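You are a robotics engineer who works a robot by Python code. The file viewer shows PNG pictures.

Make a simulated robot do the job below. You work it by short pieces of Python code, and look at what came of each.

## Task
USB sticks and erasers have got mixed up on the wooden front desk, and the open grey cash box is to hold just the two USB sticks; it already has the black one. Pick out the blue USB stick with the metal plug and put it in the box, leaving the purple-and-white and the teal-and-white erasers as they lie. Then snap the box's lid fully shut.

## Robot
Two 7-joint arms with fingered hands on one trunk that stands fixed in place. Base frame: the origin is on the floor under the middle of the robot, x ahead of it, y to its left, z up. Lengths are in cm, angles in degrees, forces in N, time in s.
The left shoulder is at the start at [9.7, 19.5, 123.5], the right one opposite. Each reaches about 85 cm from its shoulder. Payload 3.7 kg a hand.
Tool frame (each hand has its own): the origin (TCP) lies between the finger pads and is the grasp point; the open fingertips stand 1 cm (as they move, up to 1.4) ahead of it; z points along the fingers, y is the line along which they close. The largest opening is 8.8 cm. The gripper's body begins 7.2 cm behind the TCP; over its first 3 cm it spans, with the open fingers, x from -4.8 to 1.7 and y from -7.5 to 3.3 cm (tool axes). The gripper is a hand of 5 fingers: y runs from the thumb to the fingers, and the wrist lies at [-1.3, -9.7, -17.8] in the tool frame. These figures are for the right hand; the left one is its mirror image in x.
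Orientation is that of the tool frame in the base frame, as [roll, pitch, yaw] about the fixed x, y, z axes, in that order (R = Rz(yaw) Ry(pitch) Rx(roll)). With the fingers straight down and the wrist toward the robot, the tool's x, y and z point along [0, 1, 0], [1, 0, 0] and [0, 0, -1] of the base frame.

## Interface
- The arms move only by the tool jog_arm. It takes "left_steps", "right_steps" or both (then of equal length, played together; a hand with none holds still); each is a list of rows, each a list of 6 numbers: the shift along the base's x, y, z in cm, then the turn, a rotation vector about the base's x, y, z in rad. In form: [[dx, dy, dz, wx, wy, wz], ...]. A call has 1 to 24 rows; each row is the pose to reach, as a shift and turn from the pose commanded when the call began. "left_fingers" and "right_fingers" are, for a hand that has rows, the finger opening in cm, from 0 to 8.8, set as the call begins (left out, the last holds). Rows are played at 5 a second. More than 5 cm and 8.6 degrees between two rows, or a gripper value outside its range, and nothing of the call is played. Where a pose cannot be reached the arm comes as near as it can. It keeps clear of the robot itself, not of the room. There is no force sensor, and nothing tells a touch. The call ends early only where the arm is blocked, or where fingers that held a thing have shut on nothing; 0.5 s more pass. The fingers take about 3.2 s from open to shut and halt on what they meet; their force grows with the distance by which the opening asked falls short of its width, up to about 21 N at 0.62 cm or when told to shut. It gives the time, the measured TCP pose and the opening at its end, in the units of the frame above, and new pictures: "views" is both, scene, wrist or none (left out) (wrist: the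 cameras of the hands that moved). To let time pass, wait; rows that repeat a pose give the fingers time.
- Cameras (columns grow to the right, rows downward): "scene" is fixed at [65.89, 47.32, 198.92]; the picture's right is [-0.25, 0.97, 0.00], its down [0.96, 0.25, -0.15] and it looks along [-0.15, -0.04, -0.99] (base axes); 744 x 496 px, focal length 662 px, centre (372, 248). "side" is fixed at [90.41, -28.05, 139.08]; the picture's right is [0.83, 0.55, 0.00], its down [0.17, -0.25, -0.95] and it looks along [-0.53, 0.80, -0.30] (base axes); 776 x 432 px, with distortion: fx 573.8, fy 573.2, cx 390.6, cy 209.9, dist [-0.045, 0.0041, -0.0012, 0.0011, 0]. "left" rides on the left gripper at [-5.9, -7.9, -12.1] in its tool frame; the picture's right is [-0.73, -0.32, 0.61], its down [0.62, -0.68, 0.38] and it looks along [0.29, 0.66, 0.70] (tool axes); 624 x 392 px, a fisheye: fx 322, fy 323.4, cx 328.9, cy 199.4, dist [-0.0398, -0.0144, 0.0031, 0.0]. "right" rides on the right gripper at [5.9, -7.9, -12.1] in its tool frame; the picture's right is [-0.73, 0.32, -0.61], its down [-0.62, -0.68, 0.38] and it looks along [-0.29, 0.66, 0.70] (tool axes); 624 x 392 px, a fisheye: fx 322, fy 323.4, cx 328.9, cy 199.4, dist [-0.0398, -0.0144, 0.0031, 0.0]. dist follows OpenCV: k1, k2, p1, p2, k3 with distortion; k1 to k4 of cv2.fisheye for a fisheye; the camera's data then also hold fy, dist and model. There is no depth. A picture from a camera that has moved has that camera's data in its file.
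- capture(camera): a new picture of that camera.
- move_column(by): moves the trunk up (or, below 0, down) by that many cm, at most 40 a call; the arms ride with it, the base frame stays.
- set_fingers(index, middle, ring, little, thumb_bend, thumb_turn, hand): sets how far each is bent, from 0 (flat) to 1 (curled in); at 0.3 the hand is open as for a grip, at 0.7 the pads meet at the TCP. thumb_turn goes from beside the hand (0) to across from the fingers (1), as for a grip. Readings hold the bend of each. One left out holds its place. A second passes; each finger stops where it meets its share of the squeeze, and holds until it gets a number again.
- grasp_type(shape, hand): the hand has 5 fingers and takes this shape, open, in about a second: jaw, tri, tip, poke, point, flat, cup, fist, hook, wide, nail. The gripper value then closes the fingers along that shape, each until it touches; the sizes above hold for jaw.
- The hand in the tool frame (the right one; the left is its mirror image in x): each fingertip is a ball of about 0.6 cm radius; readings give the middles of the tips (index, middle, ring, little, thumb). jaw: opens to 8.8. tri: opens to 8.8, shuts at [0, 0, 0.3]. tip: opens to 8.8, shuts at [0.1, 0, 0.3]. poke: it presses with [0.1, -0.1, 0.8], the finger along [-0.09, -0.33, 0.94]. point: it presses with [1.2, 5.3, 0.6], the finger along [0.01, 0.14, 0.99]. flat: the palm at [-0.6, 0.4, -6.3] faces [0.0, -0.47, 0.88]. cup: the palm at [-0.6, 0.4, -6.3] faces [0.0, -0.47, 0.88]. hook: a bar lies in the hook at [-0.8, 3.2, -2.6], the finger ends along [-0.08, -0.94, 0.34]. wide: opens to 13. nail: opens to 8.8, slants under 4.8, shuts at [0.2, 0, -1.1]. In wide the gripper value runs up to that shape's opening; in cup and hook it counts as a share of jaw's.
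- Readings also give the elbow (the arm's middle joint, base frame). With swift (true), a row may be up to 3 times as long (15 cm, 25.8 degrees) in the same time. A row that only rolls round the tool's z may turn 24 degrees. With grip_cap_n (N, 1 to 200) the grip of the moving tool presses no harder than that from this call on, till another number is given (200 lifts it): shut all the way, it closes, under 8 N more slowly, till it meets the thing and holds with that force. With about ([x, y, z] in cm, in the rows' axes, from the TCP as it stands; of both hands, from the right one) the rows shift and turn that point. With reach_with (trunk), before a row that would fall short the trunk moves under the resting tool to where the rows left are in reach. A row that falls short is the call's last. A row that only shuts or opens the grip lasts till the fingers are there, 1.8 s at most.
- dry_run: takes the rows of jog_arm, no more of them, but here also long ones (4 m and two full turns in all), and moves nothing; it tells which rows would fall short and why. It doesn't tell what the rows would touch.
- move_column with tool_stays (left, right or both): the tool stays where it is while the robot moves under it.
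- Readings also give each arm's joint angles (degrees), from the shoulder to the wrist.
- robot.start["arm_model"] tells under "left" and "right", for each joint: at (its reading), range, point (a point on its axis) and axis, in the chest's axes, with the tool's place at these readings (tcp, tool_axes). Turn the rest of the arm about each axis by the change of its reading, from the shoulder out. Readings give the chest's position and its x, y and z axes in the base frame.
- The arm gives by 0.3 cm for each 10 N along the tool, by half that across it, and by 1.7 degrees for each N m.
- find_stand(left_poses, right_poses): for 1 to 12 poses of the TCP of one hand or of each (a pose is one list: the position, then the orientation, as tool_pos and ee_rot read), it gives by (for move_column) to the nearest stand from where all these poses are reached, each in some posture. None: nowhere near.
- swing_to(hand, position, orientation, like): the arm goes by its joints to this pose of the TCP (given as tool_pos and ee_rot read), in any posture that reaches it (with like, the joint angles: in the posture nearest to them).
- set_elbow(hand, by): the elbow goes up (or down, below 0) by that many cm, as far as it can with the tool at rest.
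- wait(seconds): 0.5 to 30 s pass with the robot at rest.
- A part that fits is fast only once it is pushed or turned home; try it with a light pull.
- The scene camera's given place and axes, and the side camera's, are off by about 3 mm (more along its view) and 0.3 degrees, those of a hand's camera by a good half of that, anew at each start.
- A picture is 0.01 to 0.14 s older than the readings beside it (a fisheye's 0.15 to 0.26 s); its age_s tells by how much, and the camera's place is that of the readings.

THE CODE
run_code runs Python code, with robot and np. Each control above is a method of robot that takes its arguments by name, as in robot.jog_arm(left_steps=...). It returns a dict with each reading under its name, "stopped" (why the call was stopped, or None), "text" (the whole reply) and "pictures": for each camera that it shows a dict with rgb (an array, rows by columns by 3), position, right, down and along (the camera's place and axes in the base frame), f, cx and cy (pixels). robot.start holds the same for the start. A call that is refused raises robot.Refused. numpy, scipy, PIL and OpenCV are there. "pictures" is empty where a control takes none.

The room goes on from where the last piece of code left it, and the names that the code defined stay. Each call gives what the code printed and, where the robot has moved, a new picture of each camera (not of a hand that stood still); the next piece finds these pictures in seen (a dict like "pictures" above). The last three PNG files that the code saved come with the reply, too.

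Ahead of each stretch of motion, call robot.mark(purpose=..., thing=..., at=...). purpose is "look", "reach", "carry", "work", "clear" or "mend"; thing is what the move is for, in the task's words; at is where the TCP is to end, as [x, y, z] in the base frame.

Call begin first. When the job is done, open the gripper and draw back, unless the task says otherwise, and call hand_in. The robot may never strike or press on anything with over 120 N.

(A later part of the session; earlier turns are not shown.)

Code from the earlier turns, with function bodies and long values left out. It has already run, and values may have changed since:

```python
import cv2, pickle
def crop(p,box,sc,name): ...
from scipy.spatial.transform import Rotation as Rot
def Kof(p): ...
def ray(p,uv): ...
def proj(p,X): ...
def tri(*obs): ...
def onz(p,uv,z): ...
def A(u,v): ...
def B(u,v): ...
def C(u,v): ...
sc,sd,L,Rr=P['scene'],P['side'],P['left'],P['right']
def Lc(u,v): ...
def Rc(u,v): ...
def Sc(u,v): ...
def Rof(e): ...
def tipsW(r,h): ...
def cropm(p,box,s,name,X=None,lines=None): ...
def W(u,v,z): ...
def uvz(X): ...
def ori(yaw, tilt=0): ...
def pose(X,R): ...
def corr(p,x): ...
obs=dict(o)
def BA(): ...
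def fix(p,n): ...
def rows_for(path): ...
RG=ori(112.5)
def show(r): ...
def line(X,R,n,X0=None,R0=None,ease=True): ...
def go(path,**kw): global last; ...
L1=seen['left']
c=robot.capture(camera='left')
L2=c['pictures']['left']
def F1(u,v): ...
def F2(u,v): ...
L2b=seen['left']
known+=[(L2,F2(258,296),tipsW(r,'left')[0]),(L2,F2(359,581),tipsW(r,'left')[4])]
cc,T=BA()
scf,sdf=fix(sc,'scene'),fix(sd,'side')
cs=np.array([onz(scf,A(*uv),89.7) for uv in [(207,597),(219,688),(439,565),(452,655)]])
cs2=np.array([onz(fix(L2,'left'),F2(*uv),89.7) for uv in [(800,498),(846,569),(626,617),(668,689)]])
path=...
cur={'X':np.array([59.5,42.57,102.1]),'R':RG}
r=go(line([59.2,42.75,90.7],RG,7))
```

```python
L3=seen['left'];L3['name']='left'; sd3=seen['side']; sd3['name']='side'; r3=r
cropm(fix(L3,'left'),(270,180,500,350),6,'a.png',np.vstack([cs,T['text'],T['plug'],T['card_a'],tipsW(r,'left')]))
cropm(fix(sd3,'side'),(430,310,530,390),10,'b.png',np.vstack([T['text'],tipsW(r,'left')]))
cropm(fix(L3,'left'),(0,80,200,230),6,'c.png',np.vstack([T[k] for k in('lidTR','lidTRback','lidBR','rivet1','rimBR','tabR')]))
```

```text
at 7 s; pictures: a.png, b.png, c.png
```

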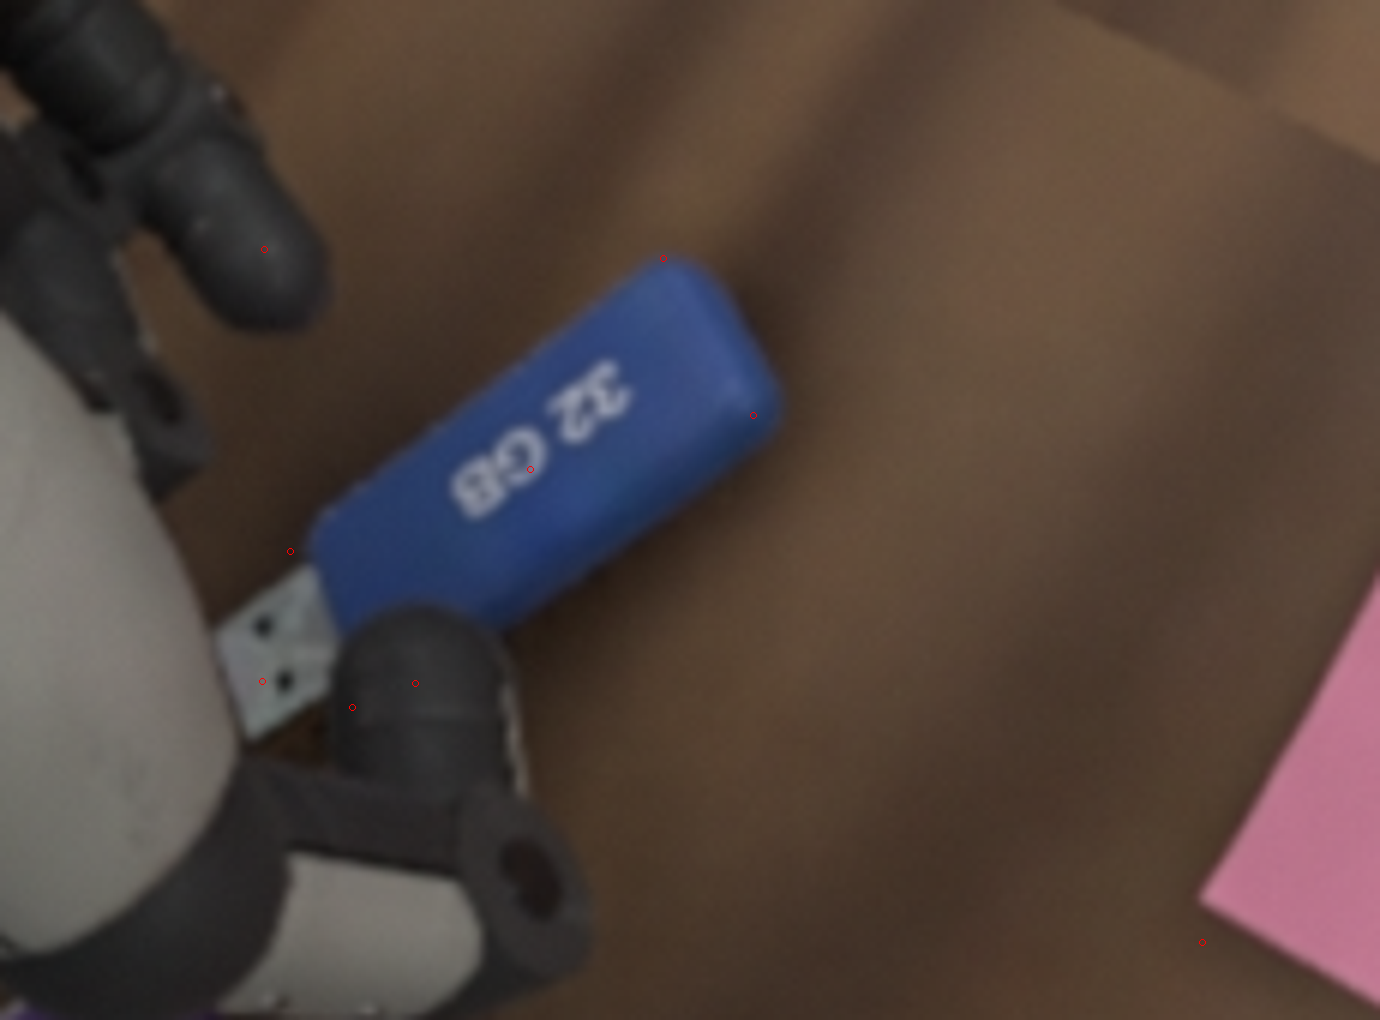

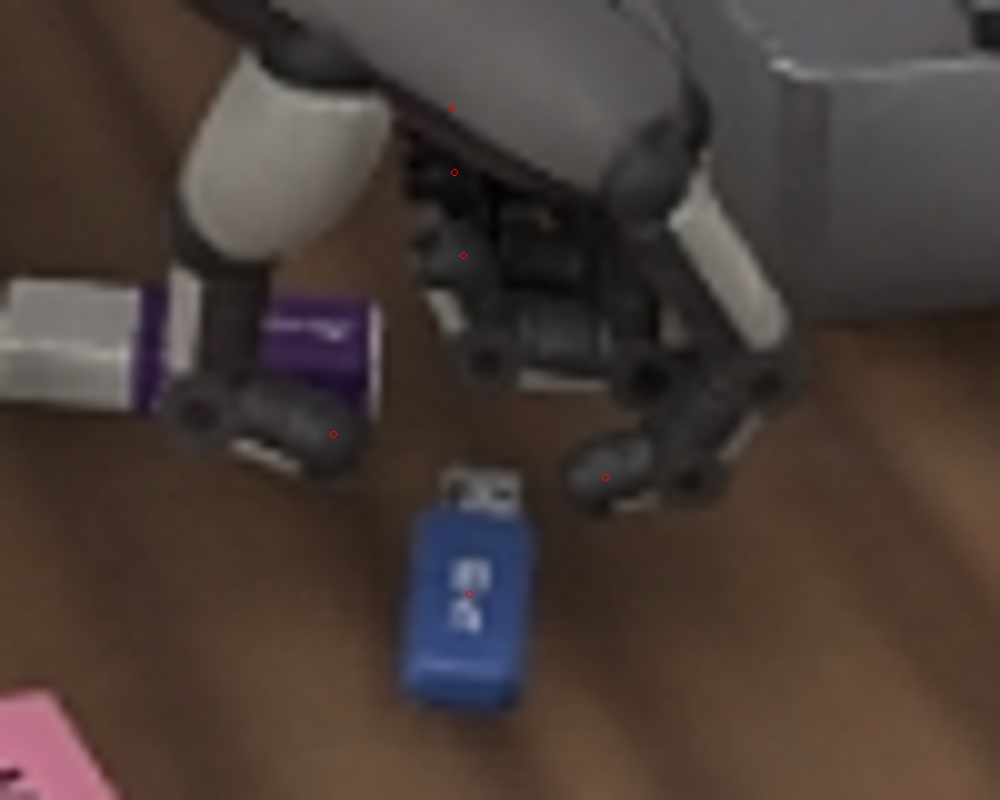

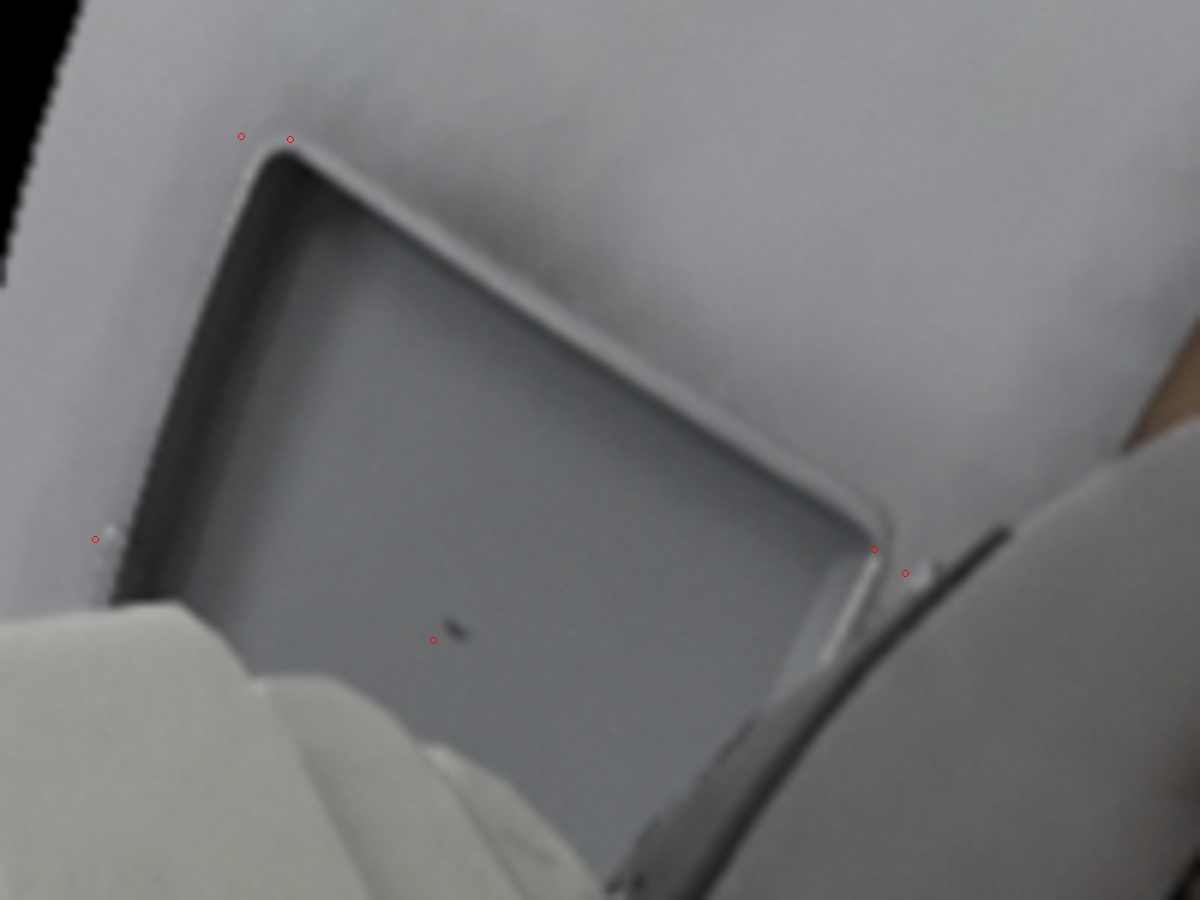

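```python
def F3(u,v): return (270+u/6-.5,180+v/6-.5)
def F3c(u,v): return (u/6-.5,80+v/6-.5)
for k in obs: obs[k]=[(p,uv) for p,uv in obs[k] if p is not L2]
obs['card_a']+=[(L3,F3(1197,900))]; obs['text']+=[(L3,F3(543,440))]; obs['plug']+=[(L3,F3(281,650))]; obs['card_c']+=[(L3,(565,90))]
obs['rivet1']+=[(L3,F3c(456,630))]
known+=[(sd3,(430+333/10-.5,310+436/10-.5),tipsW(r,'left')[4]),(sd3,(430+604/10-.5,310+476/10-.5),tipsW(r,'left')[0])]
cc,T=BA(); print(cc)
for k,v in T.items(): print(k,v,uvz(v),np.array([proj(fix(p,p['name']),v)[0]-uv for p,uv in obs[k]]).ravel() if k in('text','card_a','rivet1') else '')
scf,sdf=fix(sc,'scene'),fix(sd,'side')
cs=np.array([onz(scf,A(*uv),89.8) for uv in [(207,597),(219,688),(439,565),(452,655)]]);print(cs,cs.mean(0))
tw=tipsW(r,'left');print((tw[0]+tw[4])/2)
for uv in [B(200,1038),B(400,905),B(1060,505),B(1158,445)]: print('wall',uvz(onz(scf,uv,89.3)))
for uv in [C(390,248),C(520,350),C(820,590),C(1038,770)]: print('wall',uvz(onz(sdf,uv,89.3)))
```

```text
rms 0.5719659077754491
{'scene': array([ 0.1 , -0.13, -0.24, -0.06,  0.52, -0.07]), 'side': array([ 0.13, -0.24, -0.38, -0.18, -0.08,  0.1 ]), 'left': array([ 0.05, -0.08, -0.13, -0.19,  0.17, -0.04]), 'right': array([ 0.08,  0.35,  0.  , -0.09,  0.08, -0.1 ])}
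card_a [55.08 37.29 88.86] [ 65.32 -12.58  88.86] [ 0.06  0.19 -0.27  0.17 -0.22 -0.26 -0.05  0.03  0.3   0.26 -0.14 -0.06]
card_b [50.19 31.44 88.79] [ 57.71 -13.26  88.79] 
text [59.75 42.14 89.55] [ 72.04 -12.45  89.55] [-0.04  0.29  0.22  0.07 -0.01 -0.09 -0.17 -0.07  0.77  0.06 -0.18  0.11]
plug [58.49 45.24 89.3 ] [73.35 -9.37 89.3 ] 
rimFR [60.49 52.6  94.01] [79.97 -5.58 94.01] 
rimFL [42.85 70.03 93.96] [79.81 19.22 93.96] 
rimBL [54.74 81.86 93.99] [96.59 19.18 93.99] 
rimBR [72.18 64.28 93.88] [96.5  -5.59 93.88] 
lidTR [ 75.46  67.58 110.69] [101.14  -5.57 110.69] 
lidTL [ 57.88  85.08 110.42] [101.09  19.24 110.42] 
lidTRback [ 76.9   69.01 109.91] [103.17  -5.58 109.91] 
lidBR [72.53 64.58 94.52] [96.95 -5.62 94.52] 
lidBL [54.97 82.2  94.55] [97.   19.25 94.55] 
rivet1 [ 70.72  72.9  101.89] [101.55   1.55 101.89] [-0.09 -0.12  0.37  0.07 -0.13  0.12]
rivet2 [ 63.33  80.26 101.97] [101.53  11.96 101.97] 
lock [51.5  61.01 92.06] [79.56  6.73 92.06] 
eraser [51.81 46.19 90.05] [69.29 -3.97 90.05] 
stampknob [43.4  41.63 94.83] [60.13 -1.26 94.83] 
tabR [ 69.65  74.47 110.92] [101.91   3.41 110.92] 
tabL [ 64.82  79.18 110.97] [101.82  10.15 110.97] 
card_c [64.91 28.98 88.88] [ 66.39 -25.4   88.88] 
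card_d [60.11 23.13 88.66] [ 58.86 -26.15  88.66] 
[[59.69 40.13 89.8 ]
 [61.24 40.77 89.8 ]
 [58.05 44.1  89.8 ]
 [59.58 44.75 89.8 ]] [59.64 42.44 89.8 ]
[59.18 42.51 91.88]
wall [105.11 -14.11  89.3 ]
wall [104.83  -4.53  89.3 ]
wall [105.18  27.29  89.3 ]
wall [105.21  32.16  89.3 ]
wall [103.92  52.84  89.3 ]
wall [104.22  33.57  89.3 ]
wall [104.47   1.94  89.3 ]
wall [104.34 -14.2   89.3 ]
at 7 s; pictures: none, as the robot has not moved
```

```python
import time
time.sleep(0.4)
L4=robot.capture(camera='left')['pictures']['left'];L4['name']='left'
sd4=robot.capture(camera='side')['pictures']['side'];sd4['name']='side'
def shift(a,b,box):
    g=lambda p:cv2.cvtColor(p['rgb'],cv2.COLOR_RGB2GRAY).astype(np.float32)[box[1]:box[3],box[0]:box[2]]
    w=np.eye(2,3,dtype=np.float32); _,w=cv2.findTransformECC(g(a),g(b),w,cv2.MOTION_TRANSLATION); return w[:,2]
print(shift(L3,L4,(345,215,410,275)),shift(L3,L4,(460,280,540,350)),shift(sd3,sd4,(440,290,500,335)),L4['position'],L3['position'],L4['age_s'])
```

```text
[ 0.02 -0.01] [0.   0.01] [-0.01  0.  ] [ 54.24  34.25 102.69] [ 54.24  34.25 102.69] 0.179
at 7 s; pictures: none, as the robot has not moved
```

```python
GX=np.array([59.48,42.9,88.22])
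robot.mark(purpose='reach',thing='blue USB stick',at=GX.tolist())
r=go([(GX+[0,0,1.4],RG),(GX+[0,0,0.5],RG),(GX,RG)])
r=go([(GX,RG)],left_fingers=0,grip_cap_n=5)
if 1.0<r['left_gripper_width']<2.2:
    robot.mark(purpose='carry',thing='blue USB stick',at=W(87,9,88.7).tolist())
    r=go([(GX+[0,0,0.8*i],RG) for i in range(1,5)])
```

```text
{'stopped': None, 'time_s': 7.6, 'left_tool_pos': [59.48, 42.86, 88.42], 'left_ee_rot': [179.9, -0.2, 112.5], 'left_gripper_width': 2.92, 'left_shape': 'nail', 'left_bend': [0.69, 0.93, 0.95, 0.96, 0.49, 1.0], 'left_fingertips': [[-0.06, 1.99, -1.02], [0.74, -0.32, -4.06], [2.07, -0.56, -4.71], [3.12, -0.67, -5.24], [-0.1, -2.11, -1.24]], 'left_joint angles': [-49.2, 102.6, 45.7, 108.1, 48.1, -49.2, 73.5], 'left_elbow': [24.19, 51.43, 118.49], "left joints allow a turn about the tool's z of": [30.0, -150.0], 'trunk travel left (down, up)': [-19.0, 22.5], 'chest position': [12.7, -0.03, 117.67]}
{'stopped': None, 'time_s': 9.1, 'left_tool_pos': [59.52, 42.82, 88.38], 'left_ee_rot': [179.9, -0.2, 112.5], 'left_gripper_width': 1.57, 'left_shape': 'nail', 'left_bend': [0.73, 0.96, 0.97, 0.98, 0.5, 1.0], 'left_fingertips': [[-0.16, 1.16, -1.08], [0.7, -0.3, -4.26], [2.07, -0.69, -4.91], [2.97, -0.69, -5.43], [-0.21, -1.55, -1.25]], 'left_joint angles': [-49.2, 102.6, 45.7, 108.1, 48.2, -49.2, 73.5], 'left_elbow': [24.19, 51.43, 118.49], "left joints allow a turn about the tool's z of": [30.0, -150.0], 'trunk travel left (down, up)': [-19.0, 22.5], 'chest position': [12.74, -0.03, 117.64]}
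{'stopped': None, 'time_s': 10.5, 'left_tool_pos': [59.64, 42.86, 91.47], 'left_ee_rot': [-179.9, -0.2, 112.5], 'left_gripper_width': 1.46, 'left_shape': 'nail', 'left_bend': [0.73, 1.0, 1.0, 1.0, 0.5, 1.0], 'left_fingertips': [[-0.22, 1.24, -1.05], [0.66, -0.22, -4.79], [2.1, -0.41, -5.38], [3.13, -0.47, -5.84], [-0.21, -1.55, -1.25]], 'left_joint angles': [-44.6, 101.0, 46.6, 109.7, 52.4, -53.2, 68.9], 'left_elbow': [23.06, 51.83, 119.09], "left joints allow a turn about the tool's z of": [200.0, -150.0], 'trunk travel left (down, up)': [-19.0, 22.5], 'chest position': [12.84, -0.03, 117.56]}
at 10 s; pictures: scene, left, side
```

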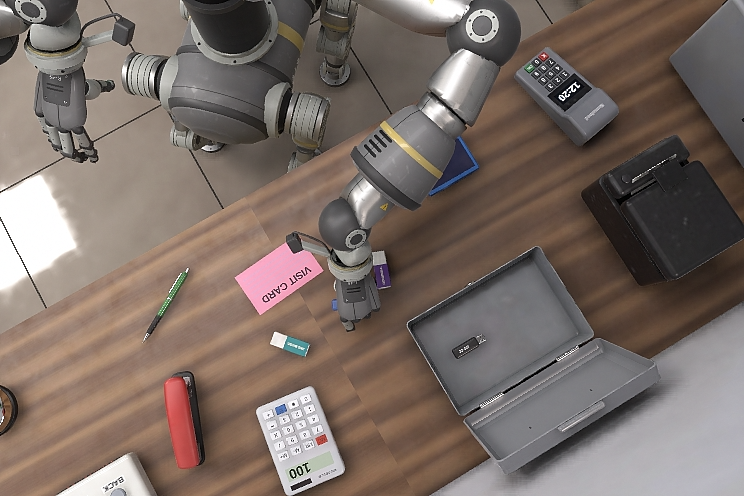

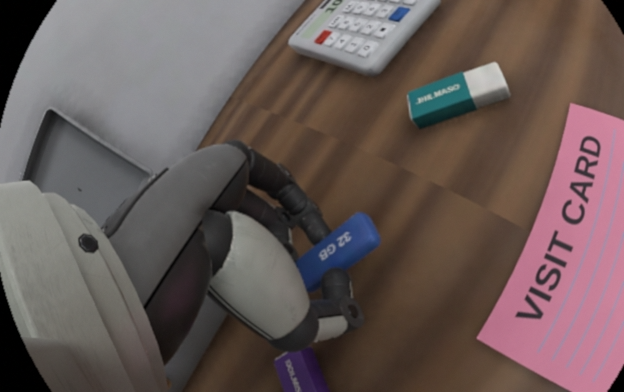

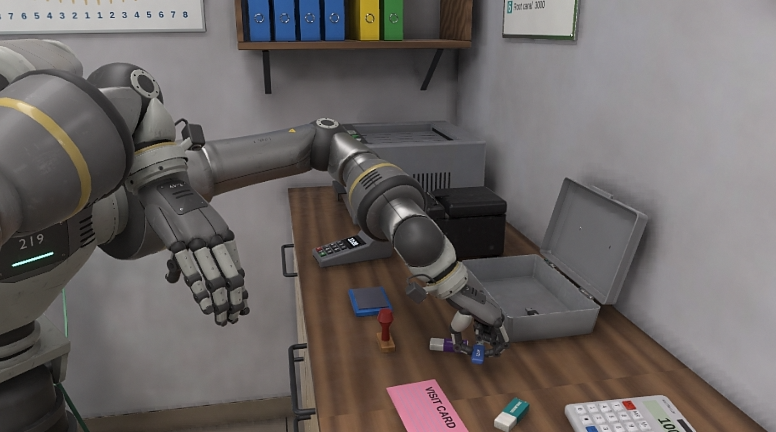

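```python
L5=seen['left'];L5['name']='left'
crop(seen['side'],(430,300,530,380),10,'a.png'); crop(L5,(270,180,420,350),6,'b.png')
Lf,Rf=fix(L,'left'),fix(Rr,'right')
X,e=tri((scf,B(366,434)),(sdf,Sc(955,52)),(Lf,Lc(266,735)));print('black plug',uvz(X),e)
X,e=tri((scf,B(296,476)),(Rf,Rc(275,187)),(Lf,Lc(281,655)));print('black text',uvz(X),e)
X,e=tri((scf,B(752,416)),(sdf,C(492,463)));print('floor corner',uvz(X),e)
from scipy.interpolate import PchipInterpolator
def spline(wps,n,ease=0.5):
    Xs=np.array([cur['X']]+[w[0] for w in wps]); Rs=[cur['R']]+[w[1] for w in wps]
    rv=np.array([(R*cur['R'].inv()).as_rotvec() for R in Rs])
    d=np.r_[0,np.cumsum(np.linalg.norm(np.diff(Xs,axis=0),axis=1)+5*np.linalg.norm(np.diff(rv,axis=0),axis=1))]
    f=PchipInterpolator(d,np.c_[Xs,rv]); t=np.arange(1,n+1)/n; t=(1-ease)*t+ease*(3*t**2-2*t**3)
    return [(q[:3],Rot.from_rotvec(q[3:])*cur['R']) for q in f(t*d[-1])]
print(uvz(cur['X']))
RB=ori(135)
carry=spline([(W(73.5,-10,96),ori(114)),(W(80,-1,98.5),ori(124)),(W(87,8.7,96),ori(134)),(W(87.8,10,92),RB),(W(87.8,10,89.2),RB)],17,0.75)
print(np.array([uvz(x) for x,_ in carry]))
print(robot.dry_run(left_steps=rows_for(carry))['text'])
```

```text
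black plug [88.11  4.16 89.68] [-0.13 -0.55  0.08  0.36 -0.48 -0.1 ]
black text [88.14  0.72 90.12] [ 0.06 -0.16 -0.08  0.26 -0.32 -0.18]
floor corner [95.55 18.35 89.45] [-0.05 -0.81  0.64  0.06]
[ 72.39 -11.72  91.42]
[[ 72.51 -11.52  92.34]
 [ 72.76 -11.13  93.8 ]
 [ 73.18 -10.48  95.38]
 [ 73.84  -9.5   96.36]
 [ 74.93  -7.95  97.15]
 [ 76.45  -5.86  97.83]
 [ 78.21  -3.46  98.31]
 [ 79.95  -1.07  98.5 ]
 [ 81.72   1.36  98.36]
 [ 83.6    3.92  97.94]
 [ 85.28   6.24  97.3 ]
 [ 86.53   8.    96.51]
 [ 87.26   9.11  95.43]
 [ 87.71   9.86  93.25]
 [ 87.8   10.    91.41]
 [ 87.8   10.    90.06]
 [ 87.8   10.    89.2 ]]
every row is in reach
left fingertips at the last pose, as now bent (base frame): [[56.1, 69.8, 90.3], [54.4, 69.5, 94.0], [53.3, 70.3, 94.5], [52.5, 71.0, 95.0], [54.1, 67.9, 90.4]]
at 10 s; pictures: scene, side, a.png, b.png
```

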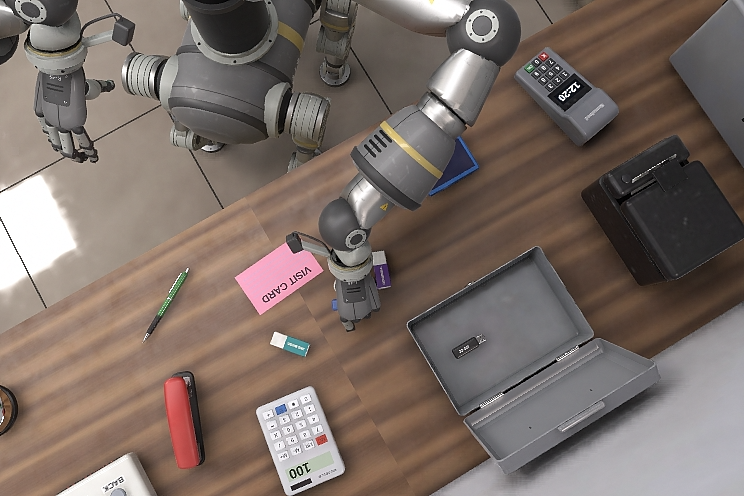

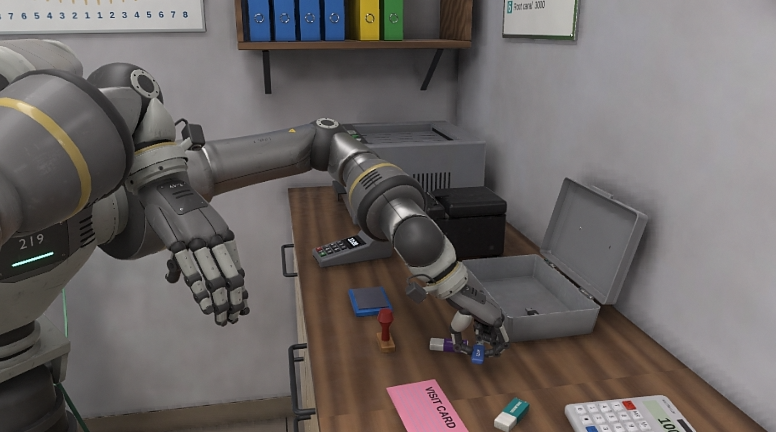

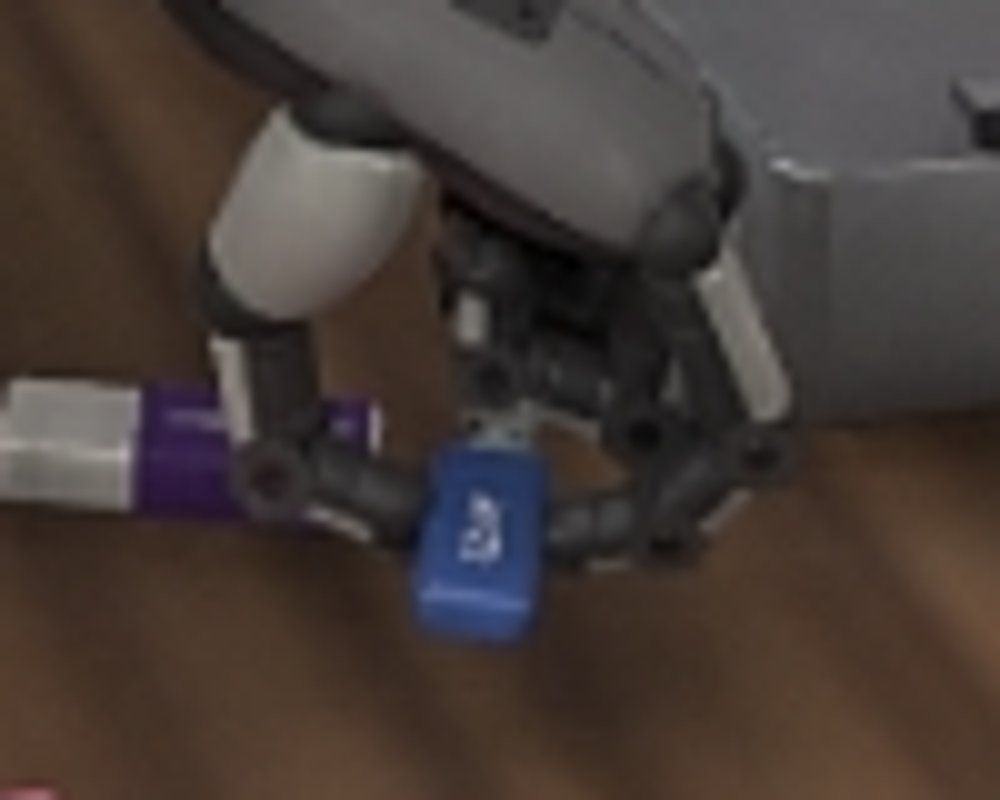

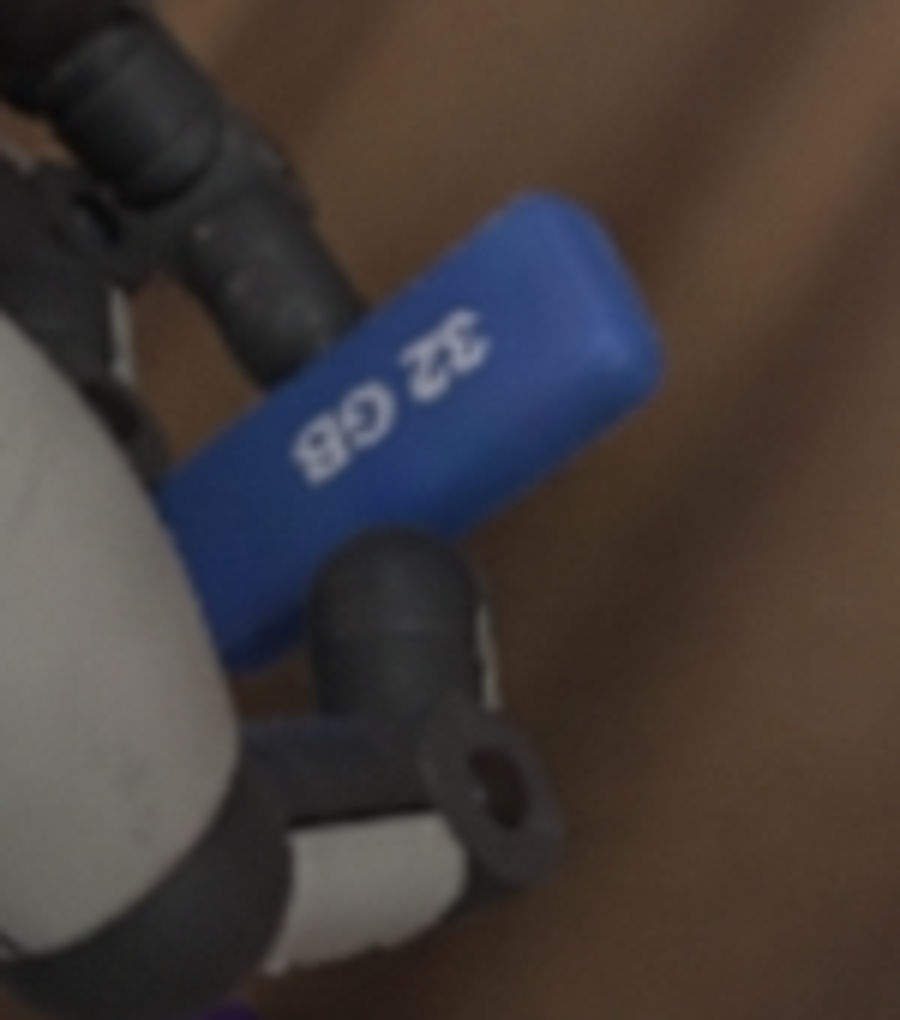

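```python
PX=W(87.8,10.2,88.95)
carry=spline([(W(73.5,-10,96),ori(114)),(W(80,-1,98.5),ori(124)),(W(87,8.9,96),ori(134)),(W(87.8,10.2,92),RB),(PX,RB)],17,0.8)
robot.mark(purpose='carry',thing='blue USB stick',at=PX.tolist())
r=go(carry)
```

```text
{'stopped': None, 'time_s': 14.2, 'left_tool_pos': [54.96, 69.33, 89.0], 'left_ee_rot': [-179.9, -0.1, 134.7], 'left_gripper_width': 1.46, 'left_shape': 'nail', 'left_bend': [0.73, 1.0, 1.0, 1.0, 0.5, 1.0], 'left_fingertips': [[-0.22, 1.24, -1.05], [0.66, -0.22, -4.79], [2.14, -0.36, -5.38], [3.13, -0.47, -5.84], [-0.21, -1.55, -1.25]], 'left_joint angles': [-40.6, 95.6, 36.4, 71.6, 73.1, -38.7, 45.7], 'left_elbow': [19.9, 52.41, 117.28], "left joints allow a turn about the tool's z of": [20.0, -90.0], 'trunk travel left (down, up)': [-19.0, 22.5], 'chest position': [12.84, -0.03, 117.56]}
at 14 s; pictures: scene, left, side
```

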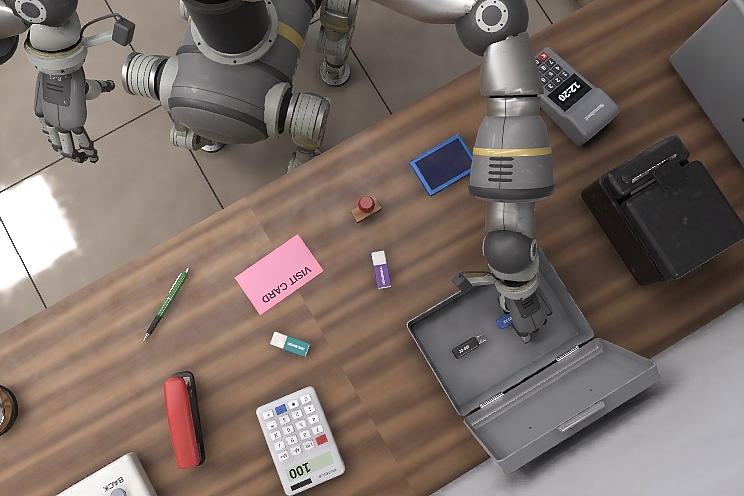

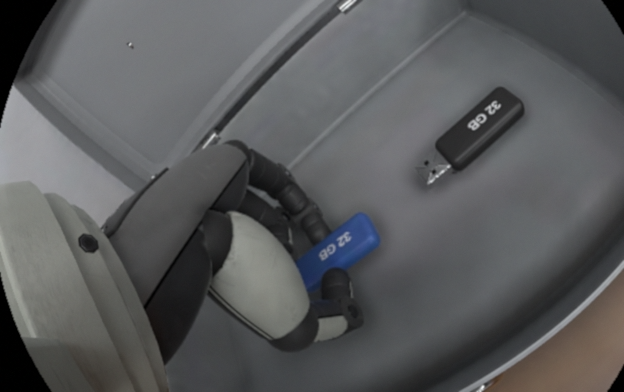

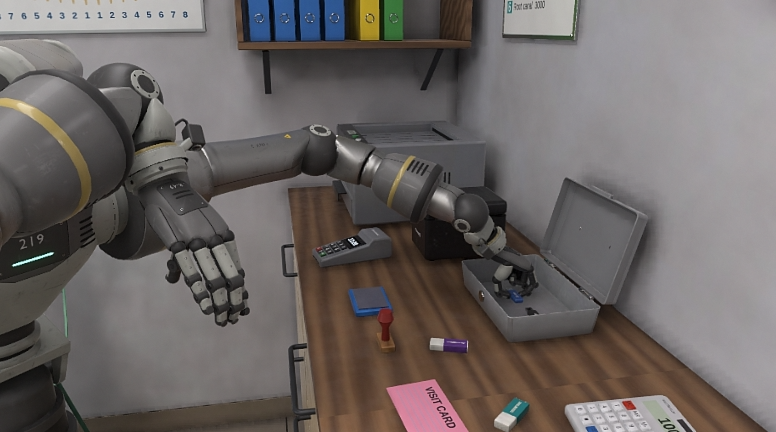

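```python
L6=seen['left'];L6['name']='left'; r6=r
robot.mark(purpose='clear',thing='blue USB stick',at=PX.tolist())
r=go([(PX,RB)],left_fingers=3.1)
TIP=np.array([0.9,4.97,0.2])
def tcp_for(u,v,z,t,tip=None):
    R=ori(135,t); return (W(u,v,z)-R.apply(TIP if tip is None else tip),R)
end=tcp_for(102.3,6.8,114.6,22)
up=spline([(W(87.8,10.2,93),RB),(W(88.8,9,102),ori(135,7)),(W(92.5,7.2,110),ori(135,16)),end],13,0.7)
print(np.array([uvz(x+R.apply([0,4.6,-1])) for x,R in up]))
assert r['left_gripper_width']>2.7
robot.mark(purpose='reach',thing="cash box's lid",at=tcp_for(104.1,6.8,109.7,22)[0].tolist())
r=go(up)
r=robot.grasp_type(shape='jaw',hand='left'); show(r); print(uvz(tipsW(r,'left')))
```

```text
{'stopped': None, 'time_s': 15.7, 'left_tool_pos': [54.93, 69.34, 89.02], 'left_ee_rot': [-179.9, -0.2, 134.7], 'left_gripper_width': 3.11, 'left_shape': 'nail', 'left_bend': [0.66, 0.93, 0.96, 0.97, 0.46, 1.0], 'left_fingertips': [[-0.22, 2.16, -1.0], [0.76, -0.34, -4.02], [2.15, -0.64, -4.8], [3.11, -0.51, -5.27], [-0.13, -2.28, -1.14]], 'left_joint angles': [-40.6, 95.6, 36.4, 71.6, 73.1, -38.8, 45.6], 'left_elbow': [20.28, 52.44, 117.29], "left joints allow a turn about the tool's z of": [20.0, -90.0], 'trunk travel left (down, up)': [-19.0, 22.5], 'chest position': [12.83, -0.03, 117.56]}
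[[ 92.4   10.2   91.02]
 [ 92.4   10.2   92.71]
 [ 92.41  10.18  94.86]
 [ 92.54   9.98  97.44]
 [ 92.81   9.56 100.32]
 [ 93.2    9.05 103.28]
 [ 93.86   8.53 106.28]
 [ 94.92   7.98 109.19]
 [ 96.18   7.41 111.56]
 [ 97.56   6.87 113.21]
 [ 99.16   6.44 114.4 ]
 [100.57   6.11 115.17]
 [101.51   5.9  115.57]]
{'stopped': None, 'time_s': 18.8, 'left_tool_pos': [64.98, 73.15, 113.0], 'left_ee_rot': [158.2, 0.0, 134.9], 'left_gripper_width': 3.11, 'left_shape': 'nail', 'left_bend': [0.66, 0.93, 0.95, 0.96, 0.46, 1.0], 'left_fingertips': [[-0.22, 2.16, -1.0], [0.76, -0.34, -4.02], [2.13, -0.68, -4.54], [2.92, -0.61, -5.21], [-0.13, -2.28, -1.14]], 'left_joint angles': [-32.1, 106.2, 52.4, 59.0, 65.0, -44.7, 40.0], 'left_elbow': [24.76, 50.56, 122.94], "left joints allow a turn about the tool's z of": [50.0, -70.0], 'trunk travel left (down, up)': [-19.0, 22.5], 'chest position': [12.86, 0.03, 117.44]}
{'stopped': None, 'time_s': 19.7, 'left_tool_pos': [64.96, 73.16, 112.97], 'left_ee_rot': [158.2, 0.0, 134.9], 'left_gripper_width': 8.47, 'left_shape': 'jaw', 'left_bend': [0.32, 0.33, 0.34, 0.44, 0.33, 0.97], 'left_fingertips': [[-0.39, 4.74, 0.3], [0.88, 4.61, 0.34], [2.46, 4.5, 0.21], [3.84, 3.67, -1.1], [-0.11, -4.97, 0.17]], 'left_joint angles': [-32.1, 106.1, 52.4, 59.0, 65.0, -44.7, 40.1], 'left_elbow': [24.76, 50.56, 122.94], 'trunk travel left (down, up)': [-19.0, 22.5], 'chest position': [12.87, 0.03, 117.44]}
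[[102.18   5.4  114.45]
 [102.07   6.67 114.37]
 [101.93   8.25 114.45]
 [100.67   9.63 115.35]
 [ 93.11   5.7  110.97]]
at 20 s; pictures: scene, left, side
```

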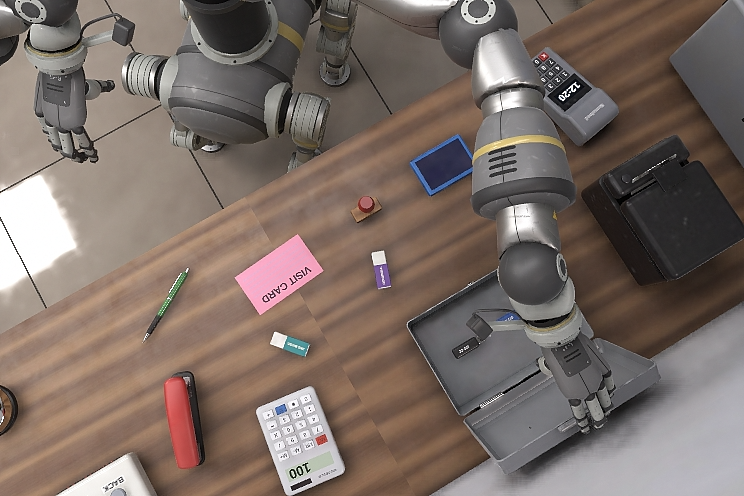

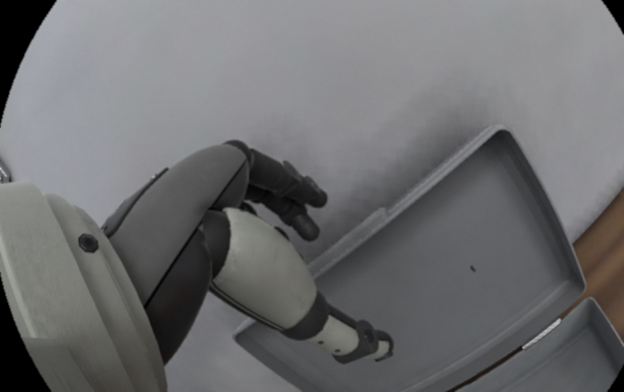

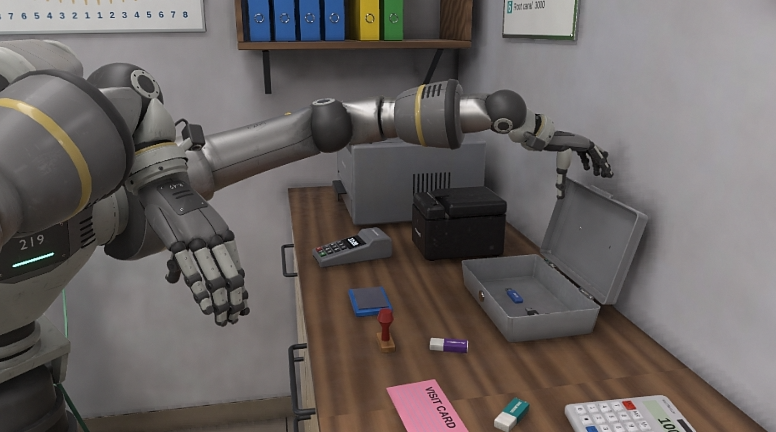

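```python
time.sleep(0.6)
c=robot.capture(camera='left'); L7=c['pictures']['left'];L7['name']='left'
sd7=robot.capture(camera='side')['pictures']['side'];sd7['name']='side'
sc7=robot.capture(camera='scene')['pictures']['scene'];sc7['name']='scene'
print(robot.dry_run(left_steps=[[0]*6])['text'])
tw=tipsW(r,'left')
lidp=np.array([T[k] for k in('lidTR','lidTRback','lidBR','rivet1','rimBR','tabR','lidTL','tabL')])
cropm(fix(sd7,'side'),(545,125,665,245),9,'a.png',np.vstack([tw,lidp]))
cropm(fix(sc7,'scene'),(490,340,680,490),7,'b.png',np.vstack([tw,lidp]))
cropm(fix(L7,'left'),(220,100,624,392),3,'c.png',np.vstack([tw,lidp]))
for uv in [B(500,962),B(700,840),B(900,720),B(1060,620)]: print(uvz(onz(scf,uv,109.6)))
```

```text
every row is in reach
left fingertips at the last pose, as now bent (base frame): [[68.4, 76.1, 114.5], [67.3, 76.9, 114.3], [66.2, 77.9, 114.4], [64.4, 77.9, 115.3], [61.7, 69.9, 110.9]]
[103.43  -4.23 109.6 ]
[103.52   3.5  109.6 ]
[103.66  11.31 109.6 ]
[103.67  17.72 109.6 ]
at 20 s; pictures: scene, side, a.png, b.png, c.png
```

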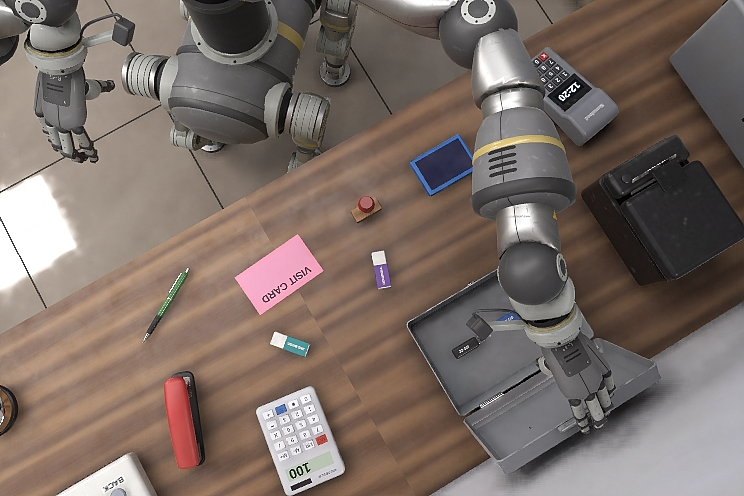

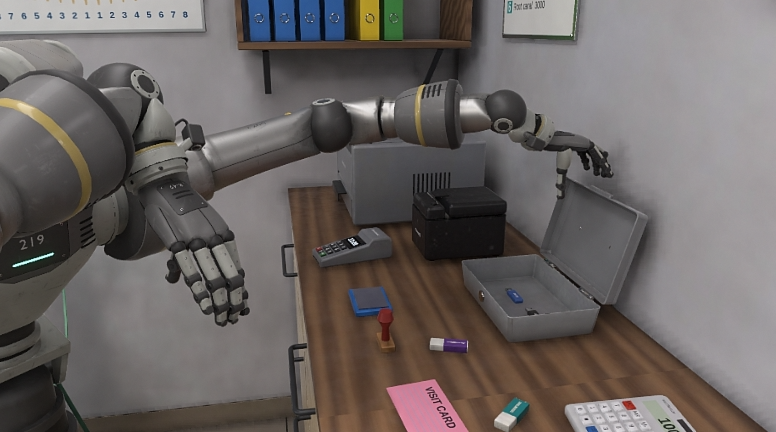

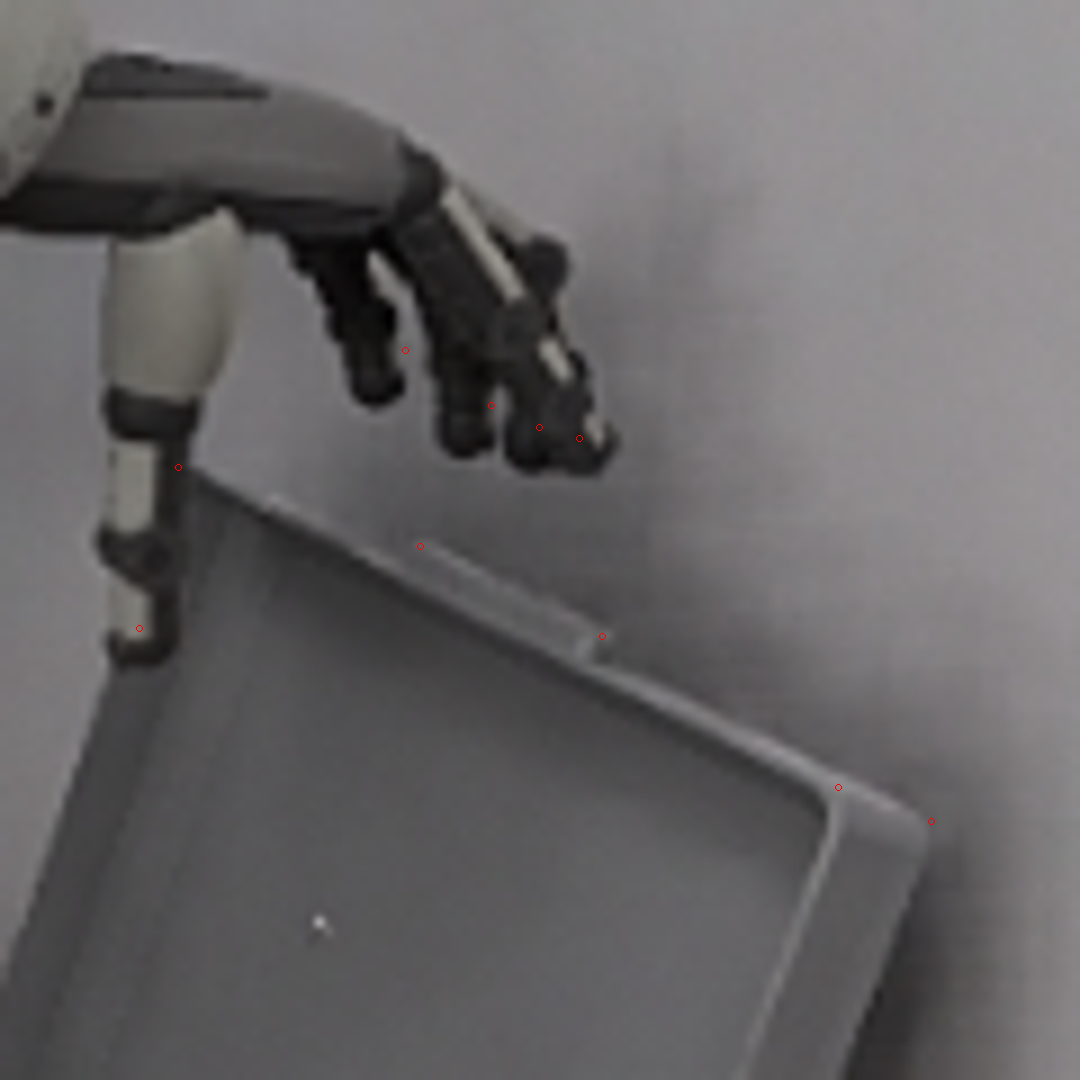

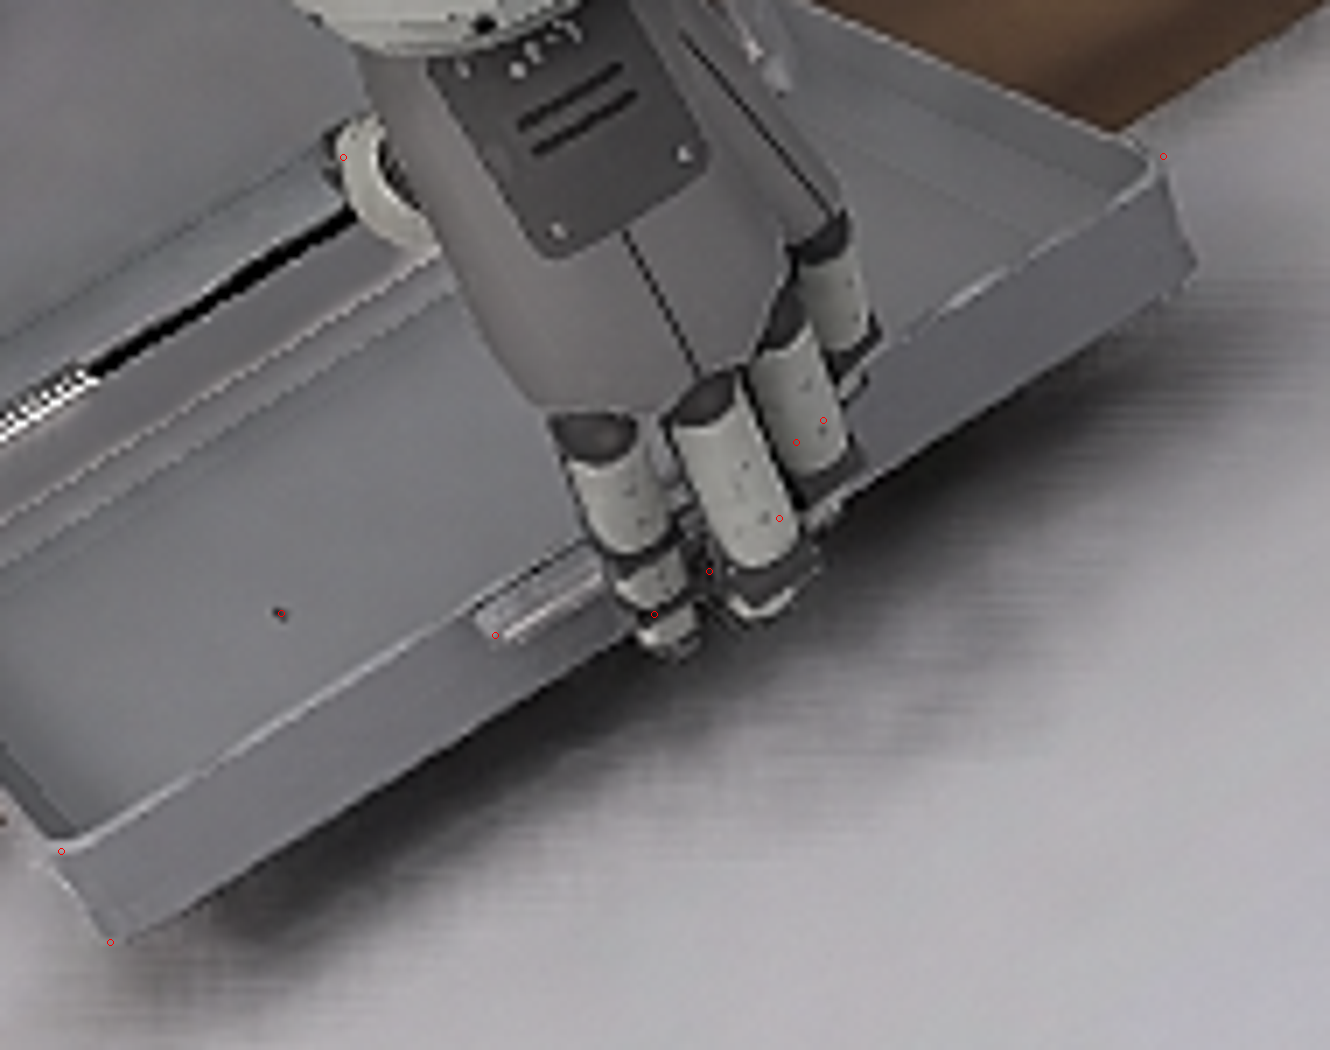

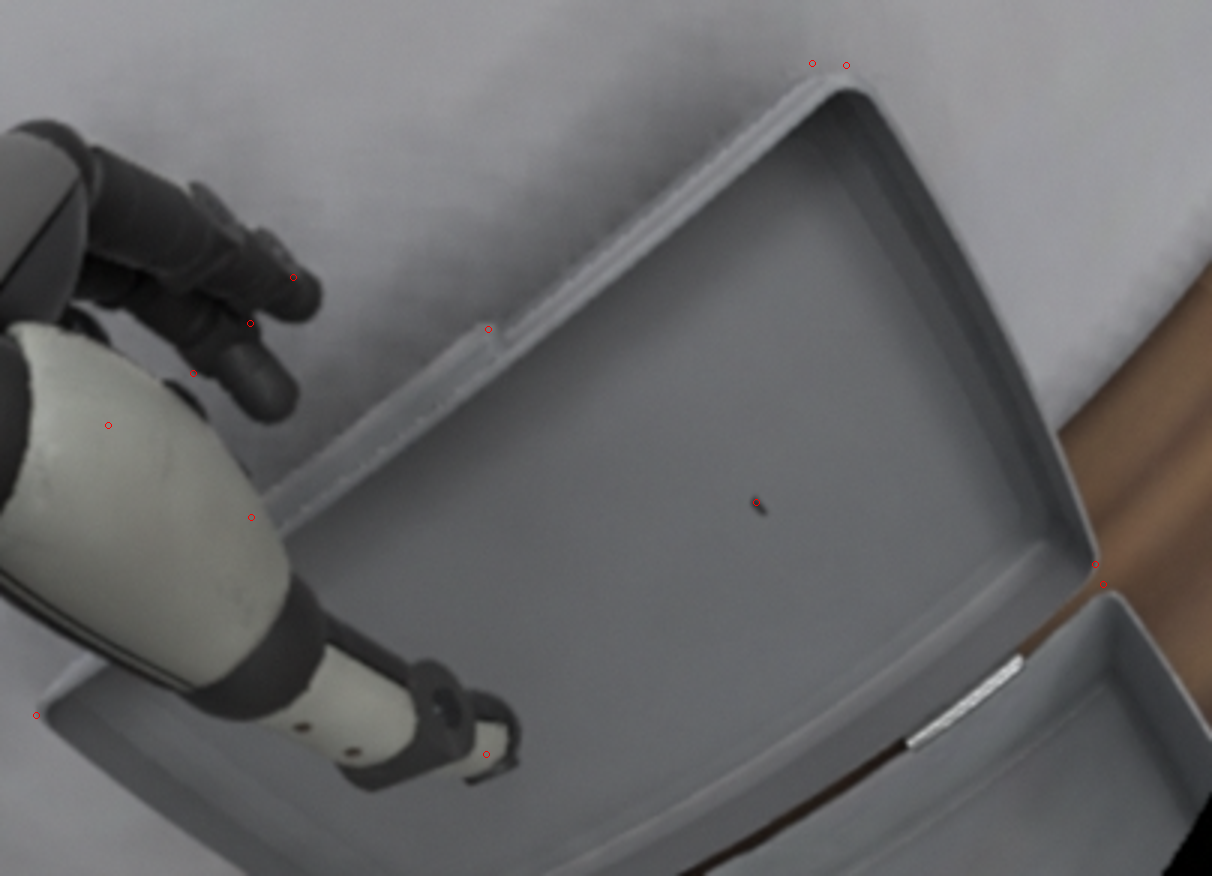

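```python
hook=[tcp_for(103.1,6.8,114.0,21),tcp_for(103.85,6.8,112.9,19.7),tcp_for(104.2,6.8,111.6,18.5),tcp_for(104.25,6.8,110.5,18),tcp_for(104.25,6.8,109.8,18),tcp_for(104.2,6.8,109.45,18)]
print(robot.dry_run(left_steps=rows_for(hook))['text'])
robot.mark(purpose='reach',thing="cash box's lid",at=hook[-1][0].tolist())
r=go(hook,grip_cap_n=200); print(uvz(tipsW(r,'left')),uvz(cur['X']),uvz(r['left_tool_pos']))
sd8=robot.capture(camera='side')['pictures']['side']; sc8=robot.capture(camera='scene')['pictures']['scene']; L8=robot.capture(camera='left')['pictures']['left']
tw=tipsW(r,'left')
cropm(fix(sd8,'side'),(545,135,665,255),8,'a.png',np.vstack([tw,lidp]))
cropm(fix(sc8,'scene'),(490,340,680,490),6,'b.png',np.vstack([tw,lidp]))
cropm(fix(L8,'left'),(200,50,560,330),3,'c.png',np.vstack([tw,lidp]))
```

```text
every row is in reach
left fingertips at the last pose, as now bent (base frame): [[69.7, 77.5, 109.3], [68.7, 78.3, 109.2], [67.5, 79.2, 109.3], [65.8, 79.3, 110.3], [62.9, 71.1, 106.4]]
{'stopped': None, 'time_s': 21.4, 'left_tool_pos': [66.08, 74.59, 108.15], 'left_ee_rot': [161.9, -0.1, 134.9], 'left_gripper_width': 8.8, 'left_shape': 'jaw', 'left_bend': [0.29, 0.3, 0.3, 0.3, 0.3, 0.97], 'left_fingertips': [[-0.52, 5.01, 0.2], [0.97, 5.06, 0.24], [2.32, 5.1, 0.03], [3.73, 4.83, -1.61], [0.0, -5.08, 0.1]], 'left_joint angles': [-41.9, 110.9, 51.8, 48.5, 76.8, -38.7, 34.5], 'left_elbow': [28.12, 49.78, 122.33], "left joints allow a turn about the tool's z of": [20.0, -50.0], 'trunk travel left (down, up)': [-19.0, 22.5], 'chest position': [12.85, 0.02, 117.45]}
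[[104.29   5.49 109.52]
 [104.35   6.98 109.5 ]
 [104.33   8.33 109.71]
 [103.57   9.74 111.19]
 [ 94.67   6.03 106.48]] [ 99.41   5.9  108.1 ] [ 99.47   6.02 108.15]
at 21 s; pictures: scene, left, side, a.png, b.png, c.png
```

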